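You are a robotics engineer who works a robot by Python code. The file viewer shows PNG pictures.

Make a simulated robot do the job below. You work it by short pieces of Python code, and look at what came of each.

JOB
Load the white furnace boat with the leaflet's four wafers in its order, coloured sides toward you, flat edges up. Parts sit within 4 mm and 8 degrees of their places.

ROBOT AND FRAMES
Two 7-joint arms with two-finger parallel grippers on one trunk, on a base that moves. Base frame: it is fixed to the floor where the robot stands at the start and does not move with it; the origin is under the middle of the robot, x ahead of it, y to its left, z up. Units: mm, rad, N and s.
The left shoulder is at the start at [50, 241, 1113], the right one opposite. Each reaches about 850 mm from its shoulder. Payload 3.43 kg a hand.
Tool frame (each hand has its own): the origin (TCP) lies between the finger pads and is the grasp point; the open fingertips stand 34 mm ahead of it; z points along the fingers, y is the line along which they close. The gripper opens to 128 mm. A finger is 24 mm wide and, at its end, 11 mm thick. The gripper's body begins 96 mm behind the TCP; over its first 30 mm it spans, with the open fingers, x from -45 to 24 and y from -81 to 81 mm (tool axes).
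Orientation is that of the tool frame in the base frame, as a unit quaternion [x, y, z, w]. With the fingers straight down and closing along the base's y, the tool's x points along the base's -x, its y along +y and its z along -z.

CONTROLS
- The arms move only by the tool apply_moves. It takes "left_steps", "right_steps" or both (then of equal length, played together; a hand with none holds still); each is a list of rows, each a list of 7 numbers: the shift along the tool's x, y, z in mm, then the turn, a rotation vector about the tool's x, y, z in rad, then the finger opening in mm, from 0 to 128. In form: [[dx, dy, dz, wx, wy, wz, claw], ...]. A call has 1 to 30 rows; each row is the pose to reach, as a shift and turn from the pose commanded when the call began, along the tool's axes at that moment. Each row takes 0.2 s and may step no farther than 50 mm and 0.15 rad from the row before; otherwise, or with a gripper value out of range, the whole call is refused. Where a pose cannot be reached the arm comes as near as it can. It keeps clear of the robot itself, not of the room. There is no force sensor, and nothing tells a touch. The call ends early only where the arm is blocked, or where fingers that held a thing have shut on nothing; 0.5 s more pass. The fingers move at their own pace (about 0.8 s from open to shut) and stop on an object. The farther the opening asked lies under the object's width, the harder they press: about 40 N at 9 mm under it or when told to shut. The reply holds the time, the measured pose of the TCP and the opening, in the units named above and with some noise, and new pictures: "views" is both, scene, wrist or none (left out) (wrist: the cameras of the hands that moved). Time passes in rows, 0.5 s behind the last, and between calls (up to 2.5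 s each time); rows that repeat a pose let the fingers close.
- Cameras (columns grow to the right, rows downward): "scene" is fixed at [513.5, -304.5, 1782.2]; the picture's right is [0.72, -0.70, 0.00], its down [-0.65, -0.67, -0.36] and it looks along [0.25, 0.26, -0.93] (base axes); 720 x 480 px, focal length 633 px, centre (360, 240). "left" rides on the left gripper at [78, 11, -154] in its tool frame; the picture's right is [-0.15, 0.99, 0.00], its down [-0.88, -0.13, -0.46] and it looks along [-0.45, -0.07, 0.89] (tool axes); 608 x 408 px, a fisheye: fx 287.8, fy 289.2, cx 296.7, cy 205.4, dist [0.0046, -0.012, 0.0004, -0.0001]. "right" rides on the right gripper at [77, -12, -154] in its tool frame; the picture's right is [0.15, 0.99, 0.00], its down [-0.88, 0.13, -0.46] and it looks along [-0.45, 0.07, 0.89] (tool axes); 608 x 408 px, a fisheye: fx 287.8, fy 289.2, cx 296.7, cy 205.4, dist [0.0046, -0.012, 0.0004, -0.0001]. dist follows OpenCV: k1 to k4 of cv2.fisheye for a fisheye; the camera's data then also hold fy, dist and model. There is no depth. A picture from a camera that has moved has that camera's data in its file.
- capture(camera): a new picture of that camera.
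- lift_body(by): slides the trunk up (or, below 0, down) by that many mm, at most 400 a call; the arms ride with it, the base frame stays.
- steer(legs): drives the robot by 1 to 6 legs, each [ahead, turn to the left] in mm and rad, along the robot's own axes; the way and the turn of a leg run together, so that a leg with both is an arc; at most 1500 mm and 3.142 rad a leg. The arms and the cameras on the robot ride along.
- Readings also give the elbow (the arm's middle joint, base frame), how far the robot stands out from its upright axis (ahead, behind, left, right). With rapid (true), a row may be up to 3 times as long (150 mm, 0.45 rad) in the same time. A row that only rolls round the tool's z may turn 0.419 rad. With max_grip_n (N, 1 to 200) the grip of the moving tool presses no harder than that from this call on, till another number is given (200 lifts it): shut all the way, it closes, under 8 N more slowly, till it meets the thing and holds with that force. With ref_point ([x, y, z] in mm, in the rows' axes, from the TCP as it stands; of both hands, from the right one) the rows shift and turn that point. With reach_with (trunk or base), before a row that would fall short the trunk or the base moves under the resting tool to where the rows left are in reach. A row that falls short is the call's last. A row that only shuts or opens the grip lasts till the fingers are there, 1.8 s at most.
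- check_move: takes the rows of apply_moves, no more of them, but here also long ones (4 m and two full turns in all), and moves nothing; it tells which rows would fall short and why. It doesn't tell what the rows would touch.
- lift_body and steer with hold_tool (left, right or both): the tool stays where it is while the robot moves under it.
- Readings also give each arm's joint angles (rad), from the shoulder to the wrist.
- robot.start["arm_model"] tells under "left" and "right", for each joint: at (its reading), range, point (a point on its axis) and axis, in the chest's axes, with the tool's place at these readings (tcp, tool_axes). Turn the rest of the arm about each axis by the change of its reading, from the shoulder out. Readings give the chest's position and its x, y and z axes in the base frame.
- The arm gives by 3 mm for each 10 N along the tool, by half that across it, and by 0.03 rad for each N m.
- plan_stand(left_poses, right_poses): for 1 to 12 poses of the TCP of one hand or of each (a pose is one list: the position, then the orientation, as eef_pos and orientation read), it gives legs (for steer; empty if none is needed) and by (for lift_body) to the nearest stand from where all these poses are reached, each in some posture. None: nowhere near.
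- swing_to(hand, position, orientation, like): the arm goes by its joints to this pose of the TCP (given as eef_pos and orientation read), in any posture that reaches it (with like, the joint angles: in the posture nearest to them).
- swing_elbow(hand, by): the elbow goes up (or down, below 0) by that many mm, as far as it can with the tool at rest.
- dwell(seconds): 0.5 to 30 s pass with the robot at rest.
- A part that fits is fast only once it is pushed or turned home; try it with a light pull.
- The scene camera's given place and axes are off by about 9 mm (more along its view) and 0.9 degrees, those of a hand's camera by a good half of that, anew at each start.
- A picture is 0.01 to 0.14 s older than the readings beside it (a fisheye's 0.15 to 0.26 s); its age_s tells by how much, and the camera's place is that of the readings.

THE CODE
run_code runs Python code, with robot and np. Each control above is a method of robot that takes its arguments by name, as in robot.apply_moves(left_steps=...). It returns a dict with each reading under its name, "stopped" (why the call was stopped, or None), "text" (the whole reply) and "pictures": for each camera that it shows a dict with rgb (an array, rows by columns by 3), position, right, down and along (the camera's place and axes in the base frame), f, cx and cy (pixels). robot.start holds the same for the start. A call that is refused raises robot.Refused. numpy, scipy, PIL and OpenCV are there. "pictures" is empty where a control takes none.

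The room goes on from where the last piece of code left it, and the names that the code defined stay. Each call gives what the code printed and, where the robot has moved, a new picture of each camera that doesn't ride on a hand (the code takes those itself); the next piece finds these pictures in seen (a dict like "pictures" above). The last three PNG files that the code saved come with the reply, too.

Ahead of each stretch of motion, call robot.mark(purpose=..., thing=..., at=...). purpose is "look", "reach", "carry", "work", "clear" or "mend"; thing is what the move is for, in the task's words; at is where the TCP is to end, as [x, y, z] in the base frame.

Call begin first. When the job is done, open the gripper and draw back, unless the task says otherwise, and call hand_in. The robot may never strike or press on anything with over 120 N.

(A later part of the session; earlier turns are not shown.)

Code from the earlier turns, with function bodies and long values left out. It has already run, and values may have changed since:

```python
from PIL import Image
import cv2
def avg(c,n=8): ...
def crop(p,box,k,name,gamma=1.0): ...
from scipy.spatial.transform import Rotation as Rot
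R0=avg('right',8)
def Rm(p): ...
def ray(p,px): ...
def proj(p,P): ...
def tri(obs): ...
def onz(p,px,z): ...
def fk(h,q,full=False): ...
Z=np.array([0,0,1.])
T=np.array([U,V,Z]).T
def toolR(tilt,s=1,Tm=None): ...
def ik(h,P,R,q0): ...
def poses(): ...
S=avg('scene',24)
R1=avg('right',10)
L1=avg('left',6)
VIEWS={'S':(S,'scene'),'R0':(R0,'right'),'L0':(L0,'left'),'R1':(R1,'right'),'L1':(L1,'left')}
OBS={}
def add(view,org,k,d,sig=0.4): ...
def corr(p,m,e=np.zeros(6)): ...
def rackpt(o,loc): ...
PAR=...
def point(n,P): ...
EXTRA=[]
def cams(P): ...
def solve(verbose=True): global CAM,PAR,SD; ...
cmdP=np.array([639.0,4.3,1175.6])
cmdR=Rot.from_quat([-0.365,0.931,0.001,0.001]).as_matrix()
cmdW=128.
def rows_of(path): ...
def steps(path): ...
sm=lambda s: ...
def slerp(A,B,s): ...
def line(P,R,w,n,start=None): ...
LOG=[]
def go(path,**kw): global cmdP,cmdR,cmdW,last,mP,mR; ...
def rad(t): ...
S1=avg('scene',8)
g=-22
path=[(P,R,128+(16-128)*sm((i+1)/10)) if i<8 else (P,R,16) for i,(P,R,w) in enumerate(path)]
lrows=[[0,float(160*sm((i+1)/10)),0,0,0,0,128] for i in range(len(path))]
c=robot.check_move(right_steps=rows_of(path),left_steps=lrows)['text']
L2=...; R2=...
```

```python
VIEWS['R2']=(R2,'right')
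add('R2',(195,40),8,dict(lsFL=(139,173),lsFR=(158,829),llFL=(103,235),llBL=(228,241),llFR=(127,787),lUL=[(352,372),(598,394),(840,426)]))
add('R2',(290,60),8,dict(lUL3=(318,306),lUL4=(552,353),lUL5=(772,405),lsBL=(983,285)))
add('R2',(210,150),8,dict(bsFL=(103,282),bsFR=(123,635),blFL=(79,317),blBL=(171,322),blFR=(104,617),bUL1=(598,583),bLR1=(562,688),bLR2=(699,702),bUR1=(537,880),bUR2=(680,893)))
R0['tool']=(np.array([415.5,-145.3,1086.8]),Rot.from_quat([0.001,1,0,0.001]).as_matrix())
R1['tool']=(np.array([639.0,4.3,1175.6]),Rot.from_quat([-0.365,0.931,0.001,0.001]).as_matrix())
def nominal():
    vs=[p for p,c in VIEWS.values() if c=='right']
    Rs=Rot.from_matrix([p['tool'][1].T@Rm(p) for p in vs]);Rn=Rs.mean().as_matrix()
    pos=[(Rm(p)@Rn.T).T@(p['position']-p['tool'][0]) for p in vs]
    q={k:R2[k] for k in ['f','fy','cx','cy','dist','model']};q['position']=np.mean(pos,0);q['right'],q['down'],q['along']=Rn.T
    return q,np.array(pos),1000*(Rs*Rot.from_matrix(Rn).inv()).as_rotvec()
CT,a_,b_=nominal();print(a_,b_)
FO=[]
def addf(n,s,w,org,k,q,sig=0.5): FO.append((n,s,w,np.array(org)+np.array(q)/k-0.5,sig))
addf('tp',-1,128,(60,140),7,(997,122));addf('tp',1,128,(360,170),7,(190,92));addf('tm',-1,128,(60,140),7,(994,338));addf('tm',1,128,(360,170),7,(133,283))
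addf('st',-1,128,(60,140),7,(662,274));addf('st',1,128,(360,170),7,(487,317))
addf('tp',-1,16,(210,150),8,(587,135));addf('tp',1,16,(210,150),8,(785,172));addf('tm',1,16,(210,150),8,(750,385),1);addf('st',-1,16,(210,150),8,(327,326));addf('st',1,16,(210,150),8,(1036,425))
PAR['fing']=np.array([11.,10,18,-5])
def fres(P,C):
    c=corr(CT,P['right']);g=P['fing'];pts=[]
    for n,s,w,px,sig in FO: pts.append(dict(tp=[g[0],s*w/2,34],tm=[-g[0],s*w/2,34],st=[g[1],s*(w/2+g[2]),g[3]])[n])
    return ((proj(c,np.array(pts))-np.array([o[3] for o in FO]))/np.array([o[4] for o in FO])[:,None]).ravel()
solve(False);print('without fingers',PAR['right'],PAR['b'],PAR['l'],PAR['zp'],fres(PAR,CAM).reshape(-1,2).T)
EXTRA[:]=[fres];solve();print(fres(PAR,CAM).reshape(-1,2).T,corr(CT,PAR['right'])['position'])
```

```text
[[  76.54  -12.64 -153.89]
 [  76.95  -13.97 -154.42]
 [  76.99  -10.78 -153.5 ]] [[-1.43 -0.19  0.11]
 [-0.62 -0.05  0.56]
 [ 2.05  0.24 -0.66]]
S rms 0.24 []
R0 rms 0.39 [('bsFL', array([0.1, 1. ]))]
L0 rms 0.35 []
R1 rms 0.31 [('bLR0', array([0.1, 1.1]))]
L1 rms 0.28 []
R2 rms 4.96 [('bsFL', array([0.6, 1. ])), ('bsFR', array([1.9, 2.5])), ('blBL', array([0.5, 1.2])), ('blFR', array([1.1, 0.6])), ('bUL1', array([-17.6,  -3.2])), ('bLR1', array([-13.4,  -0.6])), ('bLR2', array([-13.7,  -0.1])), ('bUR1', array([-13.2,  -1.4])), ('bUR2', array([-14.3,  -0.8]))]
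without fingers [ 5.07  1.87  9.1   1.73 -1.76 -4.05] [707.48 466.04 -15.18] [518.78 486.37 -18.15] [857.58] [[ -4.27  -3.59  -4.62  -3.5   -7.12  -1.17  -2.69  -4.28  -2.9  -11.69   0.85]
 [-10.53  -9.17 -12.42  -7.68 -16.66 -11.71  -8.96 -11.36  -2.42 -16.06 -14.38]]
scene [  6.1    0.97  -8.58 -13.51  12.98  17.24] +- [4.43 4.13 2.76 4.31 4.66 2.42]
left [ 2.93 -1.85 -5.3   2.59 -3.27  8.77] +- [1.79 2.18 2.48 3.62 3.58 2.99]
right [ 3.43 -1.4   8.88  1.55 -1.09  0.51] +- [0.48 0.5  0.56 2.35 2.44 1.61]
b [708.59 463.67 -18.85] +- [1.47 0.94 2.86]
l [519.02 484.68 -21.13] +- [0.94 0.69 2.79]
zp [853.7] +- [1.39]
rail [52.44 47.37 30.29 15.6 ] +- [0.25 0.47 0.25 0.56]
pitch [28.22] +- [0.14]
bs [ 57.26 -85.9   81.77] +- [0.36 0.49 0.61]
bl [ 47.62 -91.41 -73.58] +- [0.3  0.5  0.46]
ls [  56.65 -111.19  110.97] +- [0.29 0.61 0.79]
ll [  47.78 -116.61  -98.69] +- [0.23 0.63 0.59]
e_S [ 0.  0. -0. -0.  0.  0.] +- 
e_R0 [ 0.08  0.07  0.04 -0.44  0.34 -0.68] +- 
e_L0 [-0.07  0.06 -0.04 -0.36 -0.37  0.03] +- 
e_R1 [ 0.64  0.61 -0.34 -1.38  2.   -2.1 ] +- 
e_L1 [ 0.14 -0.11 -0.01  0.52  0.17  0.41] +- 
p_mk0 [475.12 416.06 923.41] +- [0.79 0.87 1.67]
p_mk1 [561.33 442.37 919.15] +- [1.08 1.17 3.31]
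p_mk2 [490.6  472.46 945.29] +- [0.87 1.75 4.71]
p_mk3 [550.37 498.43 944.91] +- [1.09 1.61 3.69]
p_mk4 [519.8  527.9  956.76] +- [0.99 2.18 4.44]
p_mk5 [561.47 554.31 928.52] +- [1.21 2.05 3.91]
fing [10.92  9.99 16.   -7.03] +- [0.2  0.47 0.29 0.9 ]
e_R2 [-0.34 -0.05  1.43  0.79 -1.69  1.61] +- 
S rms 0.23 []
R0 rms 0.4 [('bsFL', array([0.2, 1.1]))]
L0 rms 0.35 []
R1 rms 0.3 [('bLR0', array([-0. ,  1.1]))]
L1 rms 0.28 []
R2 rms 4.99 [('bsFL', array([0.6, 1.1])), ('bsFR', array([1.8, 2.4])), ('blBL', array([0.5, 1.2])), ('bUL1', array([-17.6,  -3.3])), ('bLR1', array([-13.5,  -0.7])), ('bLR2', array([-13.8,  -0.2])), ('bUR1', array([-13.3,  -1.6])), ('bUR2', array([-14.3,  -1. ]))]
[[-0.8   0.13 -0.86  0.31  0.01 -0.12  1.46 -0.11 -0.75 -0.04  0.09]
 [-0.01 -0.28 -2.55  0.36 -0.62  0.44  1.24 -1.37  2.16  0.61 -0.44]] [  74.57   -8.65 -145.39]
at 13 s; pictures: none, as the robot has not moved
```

```python
for n in ['bUL1','bLR1','bLR2','bUR1','bUR2']: OBS.pop(('R2',n))
add('R2',(210,150),8,dict(bUL2=(598,583),bLR2=(562,688),bLR3=(699,702),bUR2=(537,880),bUR3=(680,893)))
solve();print(fres(PAR,CAM).reshape(-1,2).T,corr(CT,PAR['right'])['position'])
def over(p,cam,box,k,name,curves=[],pts=[],gamma=0.6):
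    crop(p,box,k,name,gamma);im=np.array(Image.open(name))
    f=lambda P:((proj(cam,P)+0.5-np.array(box[:2]))*k)
    for c in curves:
        for q in f(c): cv2.circle(im,tuple(map(int,q.round())),1,(255,255,0),-1)
    if len(pts):
        for q in f(np.array(pts)): cv2.drawMarker(im,tuple(map(int,q.round())),(255,0,0),cv2.MARKER_CROSS,12,1)
    Image.fromarray(im).save(name)
def allpts(): return [point(f'{r}{a}{i}',PAR) for r,n in (('b',4),('l',6)) for a in ['UL','UR','LL','LR'] for i in range(n)]+[point(r+t+c,PAR) for r in 'bl' for t in 'sl' for c in ['FL','FR','BL','BR']]
def wafer(r,i,h=60,R=50): 
    y=(i-(1.5 if r=='b' else 2.5))*PAR['pitch'][0]
    return np.array([rackpt(PAR[r],[R*np.sin(a),y,PAR['zp'][0]+h+R*np.cos(a)]) for a in np.radians(np.arange(0,360,5))])
over(R2,CAM['R2'],(200,40,430,280),5,'a.png',[wafer('l',i) for i in range(6)],allpts())
over(S,CAM['S'],(245,145,355,315),7,'b.png',[wafer('l',i) for i in range(6)],allpts())
over(L1,CAM['L1'],(55,130,215,260),7,'c.png',[wafer('l',i) for i in range(6)],allpts())
```

```text
scene [  6.91   3.48  -5.94 -11.94  12.67  23.02] +- [4.48 4.2  2.66 4.39 4.7  2.28]
left [ 2.99 -1.9  -3.26  1.38 -4.62 12.82] +- [1.78 2.16 2.45 3.59 3.59 3.  ]
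right [ 3.01 -1.6   8.45  0.63  1.07  1.16] +- [0.46 0.47 0.54 2.21 2.31 1.56]
b [708.86 461.91 -24.12] +- [1.34 0.85 2.65]
l [518.87 485.78 -18.64] +- [0.82 0.62 2.65]
zp [853.1] +- [1.34]
rail [52.38 47.44 30.11 15.44] +- [0.25 0.42 0.25 0.55]
pitch [28.32] +- [0.14]
bs [ 57.03 -84.7   82.2 ] +- [0.34 0.43 0.61]
bl [ 47.43 -90.06 -72.54] +- [0.29 0.46 0.45]
ls [  56.74 -112.22  111.93] +- [0.28 0.6  0.76]
ll [  47.76 -117.65  -99.8 ] +- [0.23 0.62 0.59]
e_S [ 0.  0. -0. -0.  0.  0.] +- 
e_R0 [-0.15 -0.11  0.16  0.43 -0.59 -0.64] +- 
e_L0 [ 0.08  0.05 -0.   -0.24  0.37 -0.11] +- 
e_R1 [ 0.14  0.14  0.15 -1.11  0.14  1.22] +- 
e_L1 [-0.   -0.1  -0.03  0.32 -0.65  0.67] +- 
p_mk0 [475.5  415.94 923.  ] +- [0.71 0.82 1.64]
p_mk1 [561.9  441.96 917.9 ] +- [0.99 1.13 3.27]
p_mk2 [491.3  472.82 942.87] +- [0.78 1.71 4.64]
p_mk3 [551.3 498.4 942.9] +- [0.99 1.58 3.67]
p_mk4 [520.86 528.5  953.93] +- [0.9  2.15 4.42]
p_mk5 [562.63 554.46 926.27] +- [1.1  2.02 3.9 ]
fing [10.97 10.17 16.04 -7.27] +- [0.2  0.46 0.3  0.9 ]
e_R2 [-0.05  0.21 -0.13  0.14  0.81 -1.22] +- 
S rms 0.25 []
R0 rms 0.39 []
L0 rms 0.35 []
R1 rms 0.23 []
L1 rms 0.3 []
R2 rms 0.56 [('llFR', array([-0.2, -1. ])), ('bsFR', array([0.4, 1.2])), ('bUL2', array([ 0.6, -1.4])), ('bUR2', array([ 1.1, -0.5]))]
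[[-0.56 -0.33 -0.64 -0.21  0.13 -0.13  1.52 -0.15 -0.8   0.25  0.56]
 [ 0.15 -0.37 -2.18  0.4  -0.42  0.27  1.32 -1.32  2.26  0.7  -0.43]] [  74.87   -9.12 -145.68]
at 13 s; pictures: a.png, b.png, c.png
```

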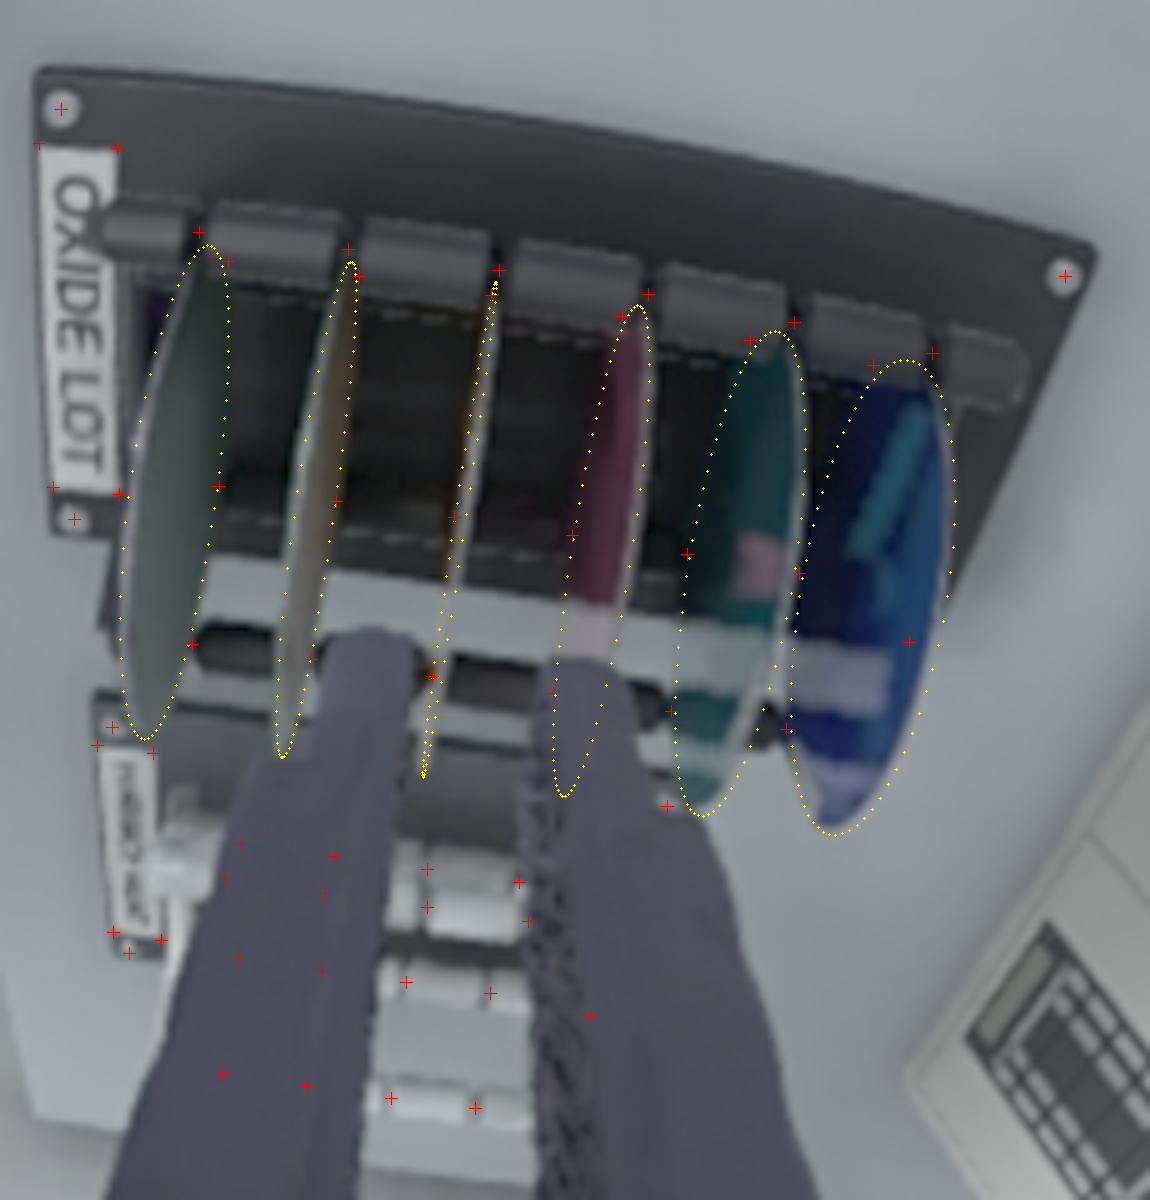

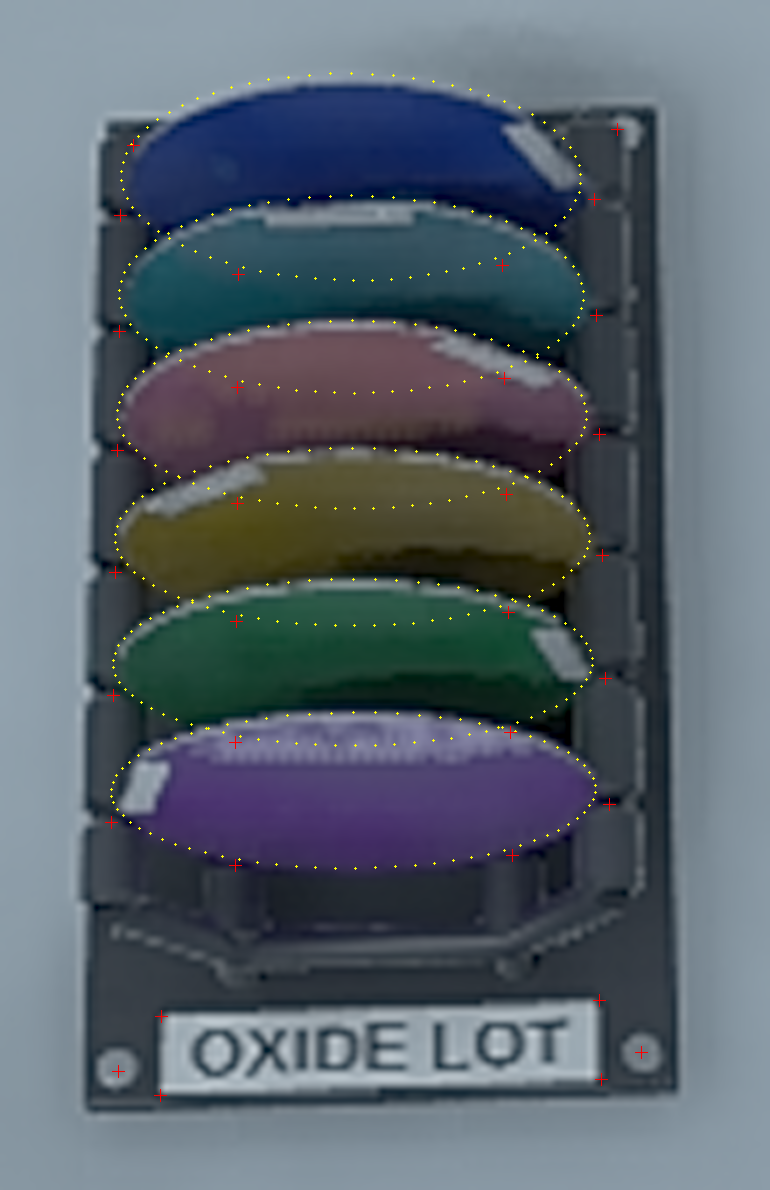

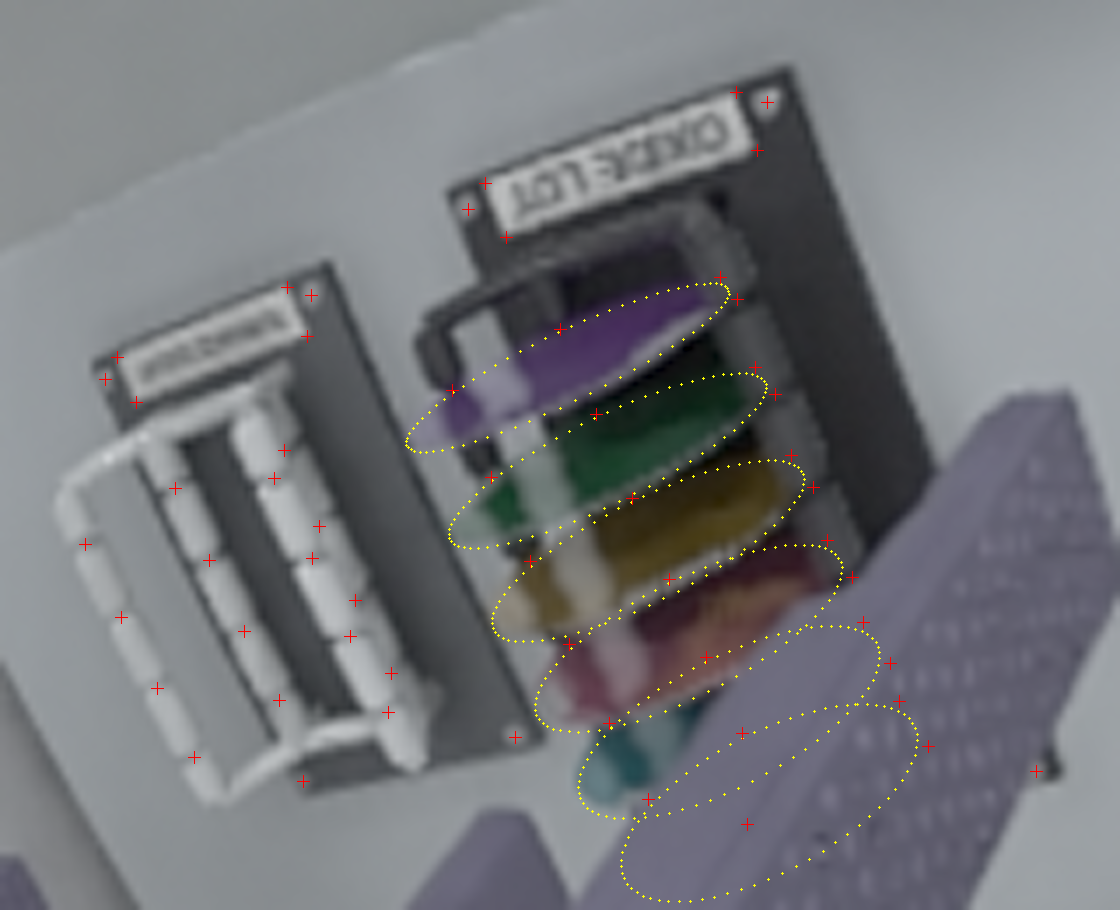

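```python
def toolest(v):
    c=corr(CT,PAR['right']);R=Rm(CAM[v])@Rm(c).T;return CAM[v]['position']-R@c['position'],R
def rackT(r): return Rot.from_euler('z',PAR[r][2]/1000).as_matrix()@T
HC=59.;RG=53.
def slotc(r,i): return rackpt(PAR[r],[0,(i-(1.5 if r=='b' else 2.5))*PAR['pitch'][0],PAR['zp'][0]+HC])
def gpose(r,i,t,rr=RG,dz=0): return slotc(r,i)+rackT(r)@rad(t)*rr+Z*dz,toolR(t,1,rackT(r))
def setoff(v):
    global offP,offR
    P,R=toolest(v);offP=P-cmdP;offR=R@cmdR.T
    print('off',T.T@offP,1000*T.T@Rot.from_matrix(offR).as_rotvec())
def tocmd(P,R): return P-offP,offR.T@R
setoff('R2')
P,R=tocmd(*gpose('l',2,g))
path=line(P,R,16,6);print(steps(path).max(0),T.T@P)
robot.mark(purpose='reach',thing='yellow wafer',at=list(map(float,P)))
go(path,views='wrist')
def snap(name,n=12):
    p=avg('right',n);p['tool']=(mP,mR);p['cmd']=(cmdP,cmdR);VIEWS[name]=(p,'right');PAR['e_'+name]=np.zeros(6);CAM[name]=corr(p,PAR['right']);return p
R3=snap('R3')
print(last['pictures']['right']['position'],R3['position'],L2['position'],robot.capture(camera='left')['pictures']['left']['position'])
P3,Rr=toolest('R3');print(T.T@(P3-cmdP),1000*T.T@Rot.from_matrix(Rr@cmdR.T).as_rotvec())
over(R3,CAM['R3'],(160,40,460,310),4,'a.png',[wafer('l',i,HC) for i in range(6)],allpts())
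crop(R3,(165,50,315,210),8,'b.png',0.55);crop(R3,(300,70,460,210),8,'c.png',0.55)
```

```text
off [ 0.26  0.82 -1.22] [-3.26  3.26  0.81]
[20.71  0.  ] [498.5  471.18 962.47]
t 14.4 stopped None uvz [499.76 471.11 962.9 ] dP [ 1.26 -0.07  0.43] dR mrad [-4.66  7.91  4.38] w 16.0 q [1.845, 0.405, -1.983, 1.717, -1.503, 1.597, -0.391] elbow [ 665.38  335.31 1275.4 ] chest [236.4, -173.0, 1202.5]
[ 585.7   91.6 1077.2] [ 585.7   91.6 1077.2] [ 239.2  229.9 1362.8] [ 239.1  229.8 1362.8]
[2.09 1.19 0.74] [-4.68  3.5   5.01]
at 14 s; pictures: scene, a.png, b.png, c.png
```

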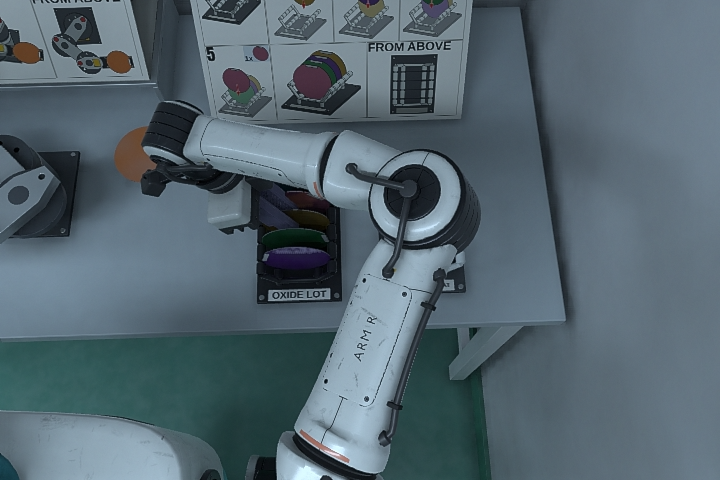

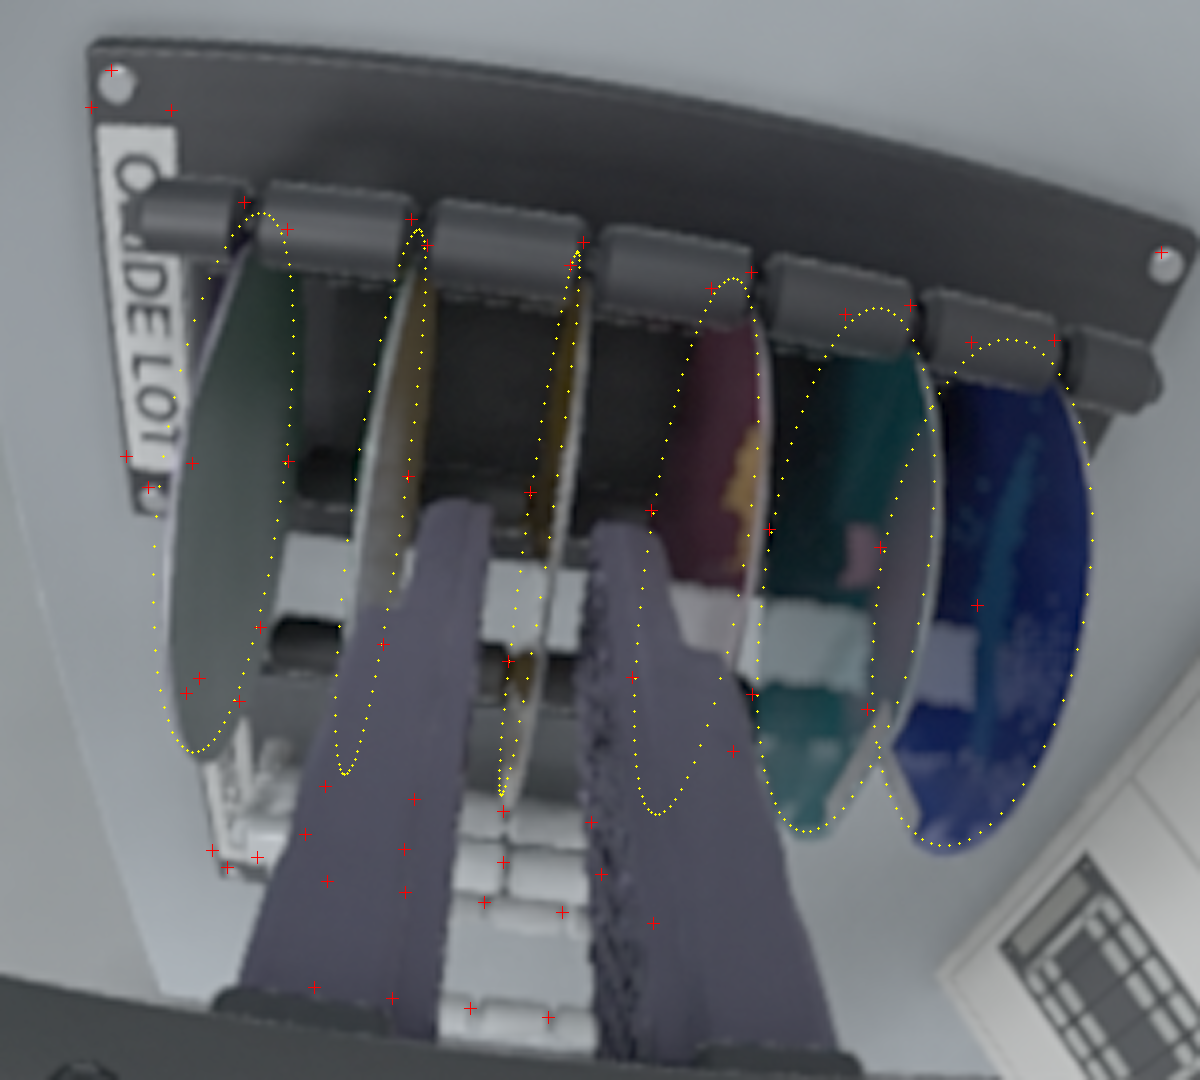

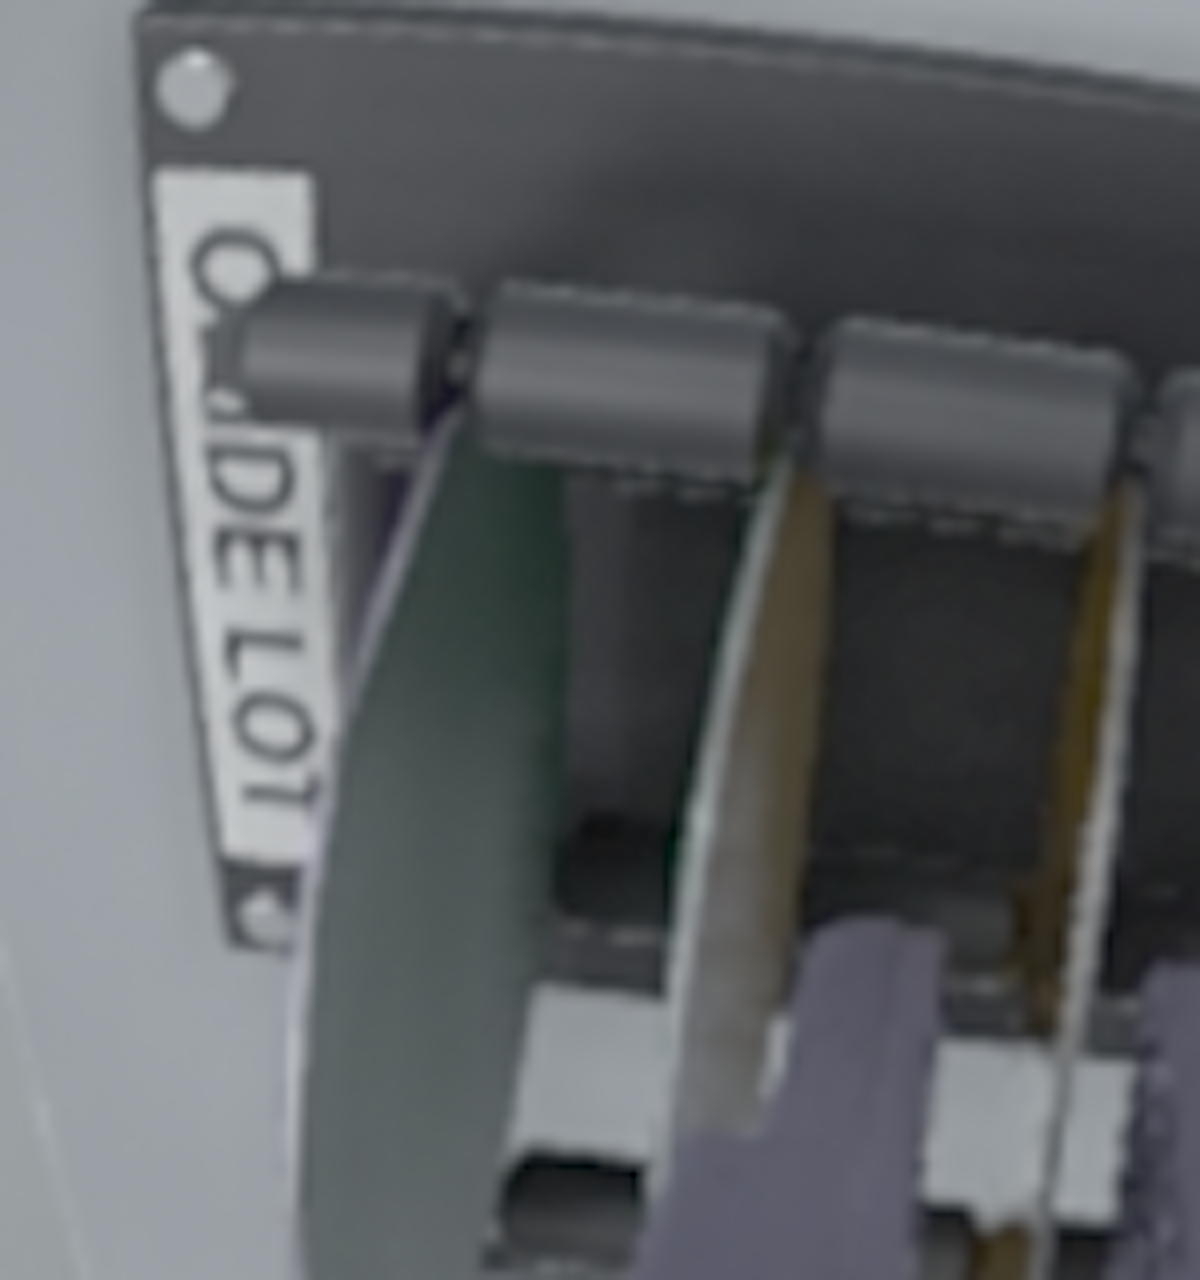

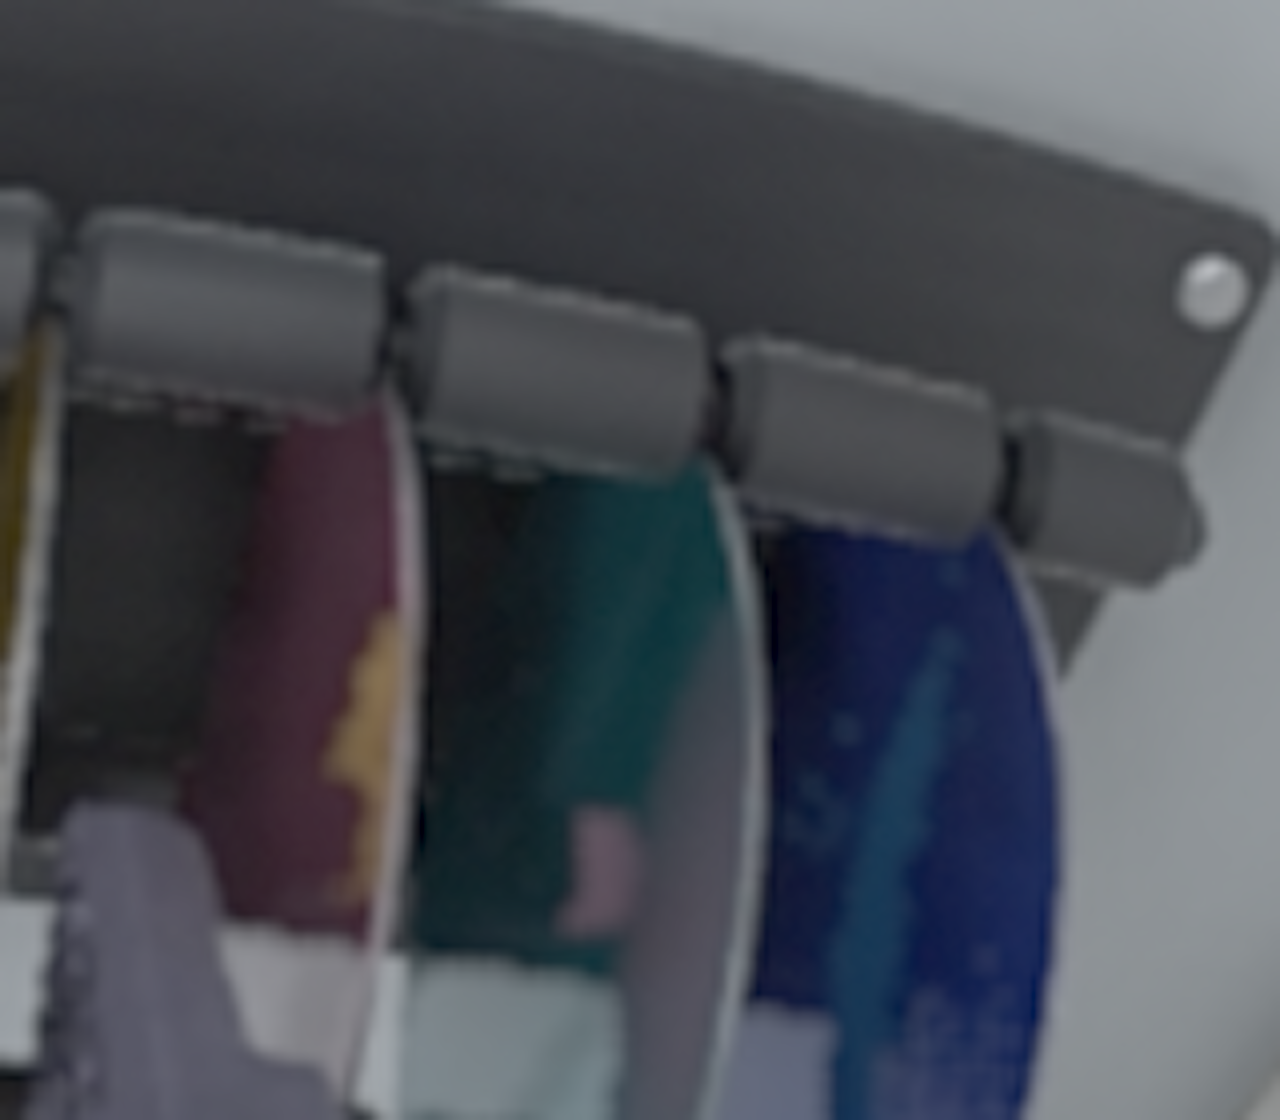

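```python
R3a=R3;R3=snap('R3')
print(R3a['position'],R3['position'],1000*Rot.from_matrix(Rm(R3)@Rm(R3a).T).as_rotvec())
P3,Rr=toolest('R3');print(T.T@(P3-cmdP),1000*T.T@Rot.from_matrix(Rr@cmdR.T).as_rotvec())
over(R3,CAM['R3'],(160,40,460,310),4,'a.png',[wafer('l',i,HC) for i in range(6)],allpts())
crop(R3,(165,50,315,210),8,'b.png',0.55);crop(R3,(300,70,460,210),8,'c.png',0.55)
print(np.abs(R3['rgbf']-R3a['rgbf']).mean())
```

```text
[ 585.7   91.6 1077.2] [ 585.7   91.6 1077.2] [-0. -0. -0.]
[2.09 1.19 0.74] [-4.68  3.5   5.01]
2.1223711981137483
at 14 s; pictures: a.png, b.png, c.png
```

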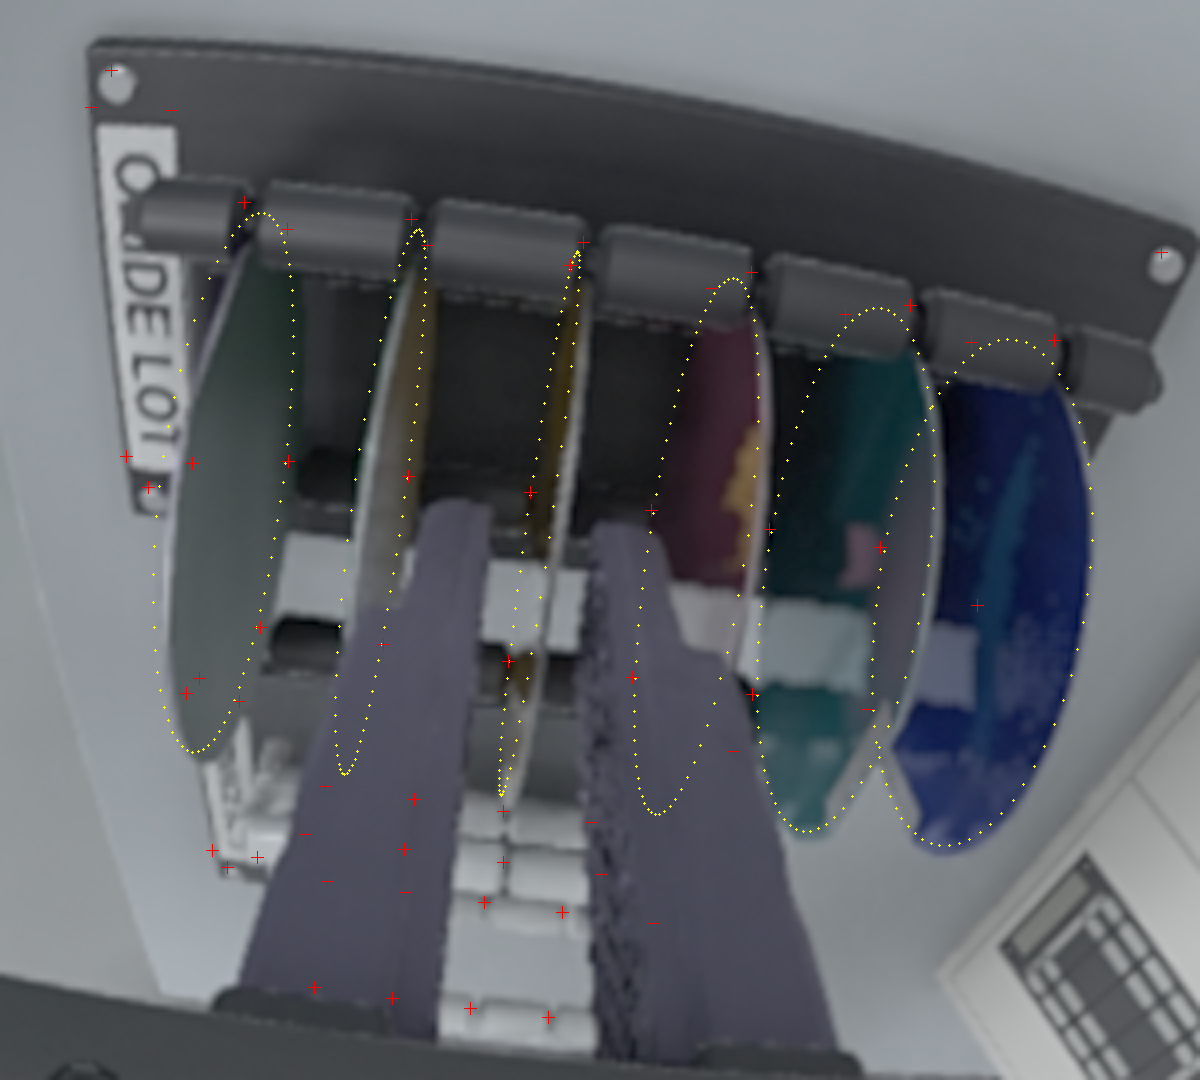

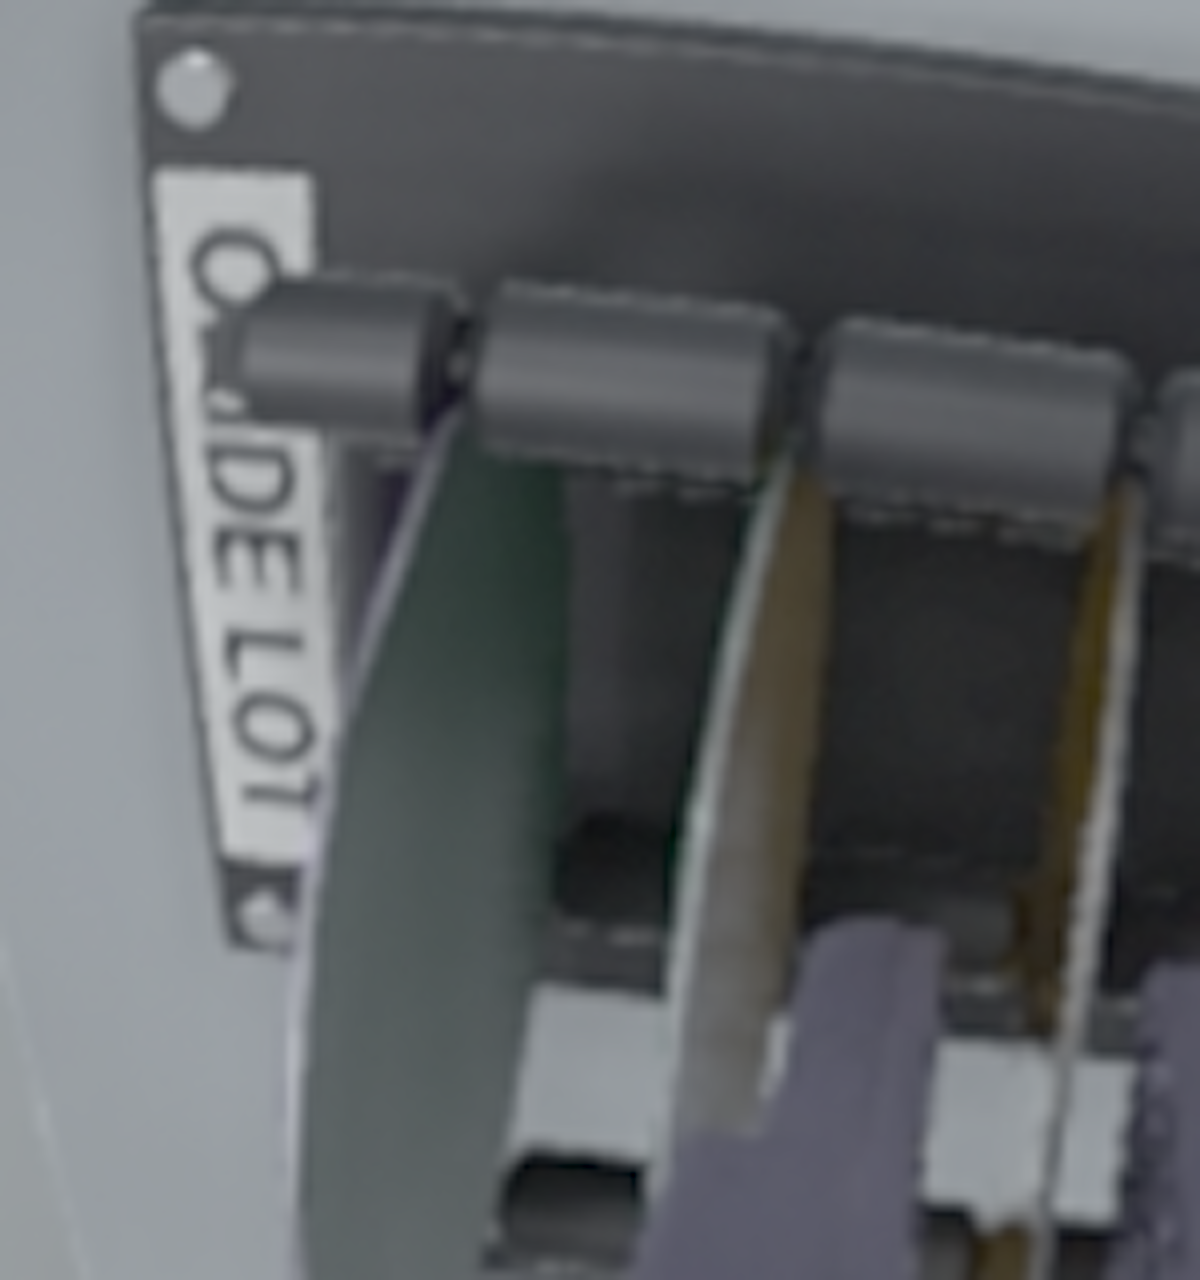

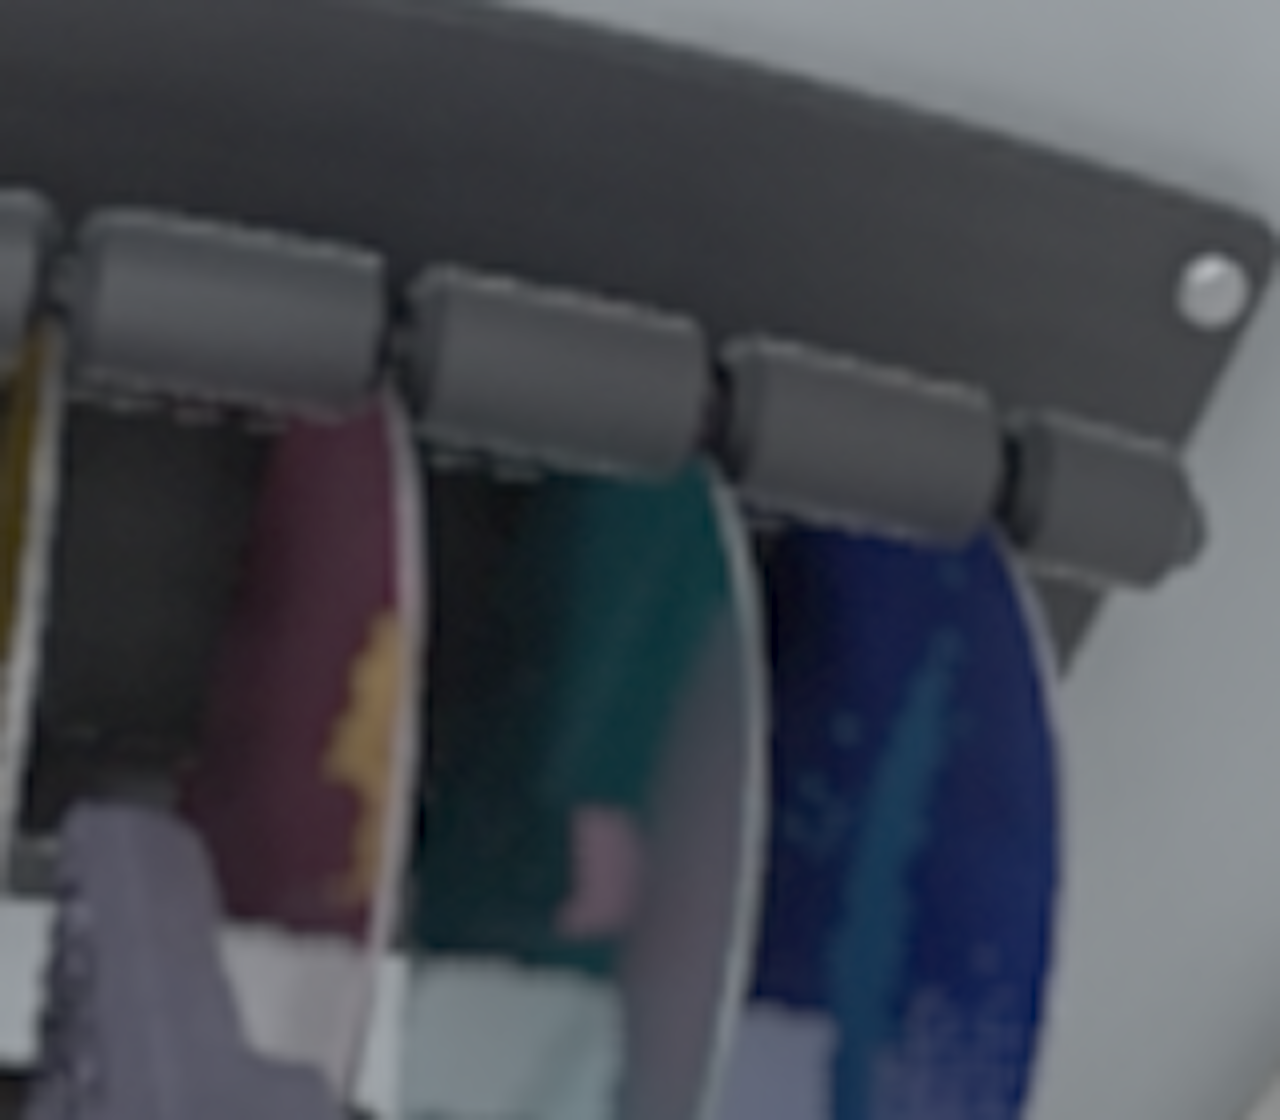

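```python
add('R3',(165,50),8,dict(lsFL=(194,90),llFL=(155,172),llBL=(312,176),llFR=(226,858),lsFR=(266,918),lUL=[(455,364),(797,396),(1143,442)]))
add('R3',(300,70),8,dict(lUL3=(398,343),lUL4=(715,410),lUL5=(1005,478),lsBL=(1212,292)))
add('R3',(160,40),4,dict(bUL2=(505,872),bLL2=(508,818),bUR2=(476,1015),bUR3=(555,1023)),0.7)
CT,a_,b_=nominal();print(a_,b_)
solve();print(fres(PAR,CAM).reshape(-1,2).T,corr(CT,PAR['right'])['position'])
setoff('R3')
P,R=toolest('R3');print('slot centre in tool',R.T@(slotc('l',2)-P),'normal',1000*R.T@rackT('l')[:,1])
over(R3,CAM['R3'],(160,40,460,310),4,'a.png',[wafer('l',i,HC) for i in range(6)],allpts())
```

```text
[[  76.71  -12.66 -153.81]
 [  77.12  -14.   -154.34]
 [  77.15  -10.8  -153.41]
 [  76.13  -11.22 -153.84]] [[-1.36  0.91  0.25]
 [-0.55  1.05  0.7 ]
 [ 2.13  1.34 -0.52]
 [-0.21 -3.31 -0.43]]
scene [  6.29   4.38  -7.15 -10.47  14.32  22.97] +- [4.44 4.2  2.49 4.36 4.61 2.2 ]
left [ 2.7  -1.35 -3.8   0.93 -4.75 12.72] +- [1.75 2.12 2.46 3.54 3.57 2.97]
right [ 2.96 -2.24  8.12 -1.32 -0.14  1.12] +- [0.43 0.42 0.53 1.94 2.19 1.52]
b [710.   462.24 -24.08] +- [1.16 0.74 2.54]
l [519.76 486.23 -18.14] +- [0.73 0.49 2.29]
zp [853.54] +- [1.17]
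rail [52.52 47.43 30.19 15.42] +- [0.22 0.36 0.23 0.49]
pitch [28.42] +- [0.12]
bs [ 57.09 -84.75  82.37] +- [0.32 0.4  0.59]
bl [ 47.49 -90.12 -72.57] +- [0.28 0.42 0.42]
ls [  56.83 -112.39  111.88] +- [0.25 0.54 0.59]
ll [  47.66 -117.71  -99.93] +- [0.21 0.55 0.51]
e_S [ 0.  0. -0. -0.  0.  0.] +- 
e_R0 [-0.14  0.06  0.17 -0.26 -0.47 -0.52] +- 
e_L0 [ 0.12  0.07 -0.   -0.36  0.56 -0.18] +- 
e_R1 [ 0.05  0.27  0.02 -1.26 -0.36  0.68] +- 
e_L1 [-0.05 -0.11 -0.03  0.42 -0.86  0.74] +- 
p_mk0 [476.31 416.17 923.43] +- [0.67 0.76 1.55]
p_mk1 [562.79 442.19 918.41] +- [0.91 1.08 3.2 ]
p_mk2 [492.15 472.91 943.69] +- [0.74 1.69 4.58]
p_mk3 [552.18 498.61 943.5 ] +- [0.92 1.54 3.59]
p_mk4 [521.72 528.71 954.54] +- [0.83 2.11 4.34]
p_mk5 [563.58 554.8  926.84] +- [1.02 1.97 3.81]
fing [11.   10.37 16.04 -7.4 ] +- [0.2  0.46 0.3  0.9 ]
e_R2 [ 0.24  1.09  0.15 -0.18  2.12 -1.17] +- 
e_R3 [-0.49 -1.82 -0.3   1.16 -1.19  0.29] +- 
S rms 0.26 [('bUL0', array([0.1, 1. ]))]
R0 rms 0.41 []
L0 rms 0.34 []
R1 rms 0.23 []
L1 rms 0.31 []
R2 rms 0.56 [('llFR', array([-0.2, -1.1])), ('bsFR', array([0.4, 1. ])), ('bUL2', array([ 0.6, -1.5])), ('bUR2', array([ 1.1, -0.6]))]
R3 rms 0.33 []
[[-0.37 -0.36 -0.38 -0.3   0.18 -0.07  1.56 -0.14 -0.79  0.21  0.52]
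 [ 0.2  -0.39 -2.13  0.4  -0.41  0.27  1.34 -1.32  2.27  0.7  -0.44]] [  75.52   -8.98 -145.61]
off [ 0.43 -0.06 -0.62] [-5.36  5.64  3.7 ]
slot centre in tool [-0.71  1.34 53.41] normal [ -3.01 999.99  -1.1 ]
at 14 s; pictures: a.png
```

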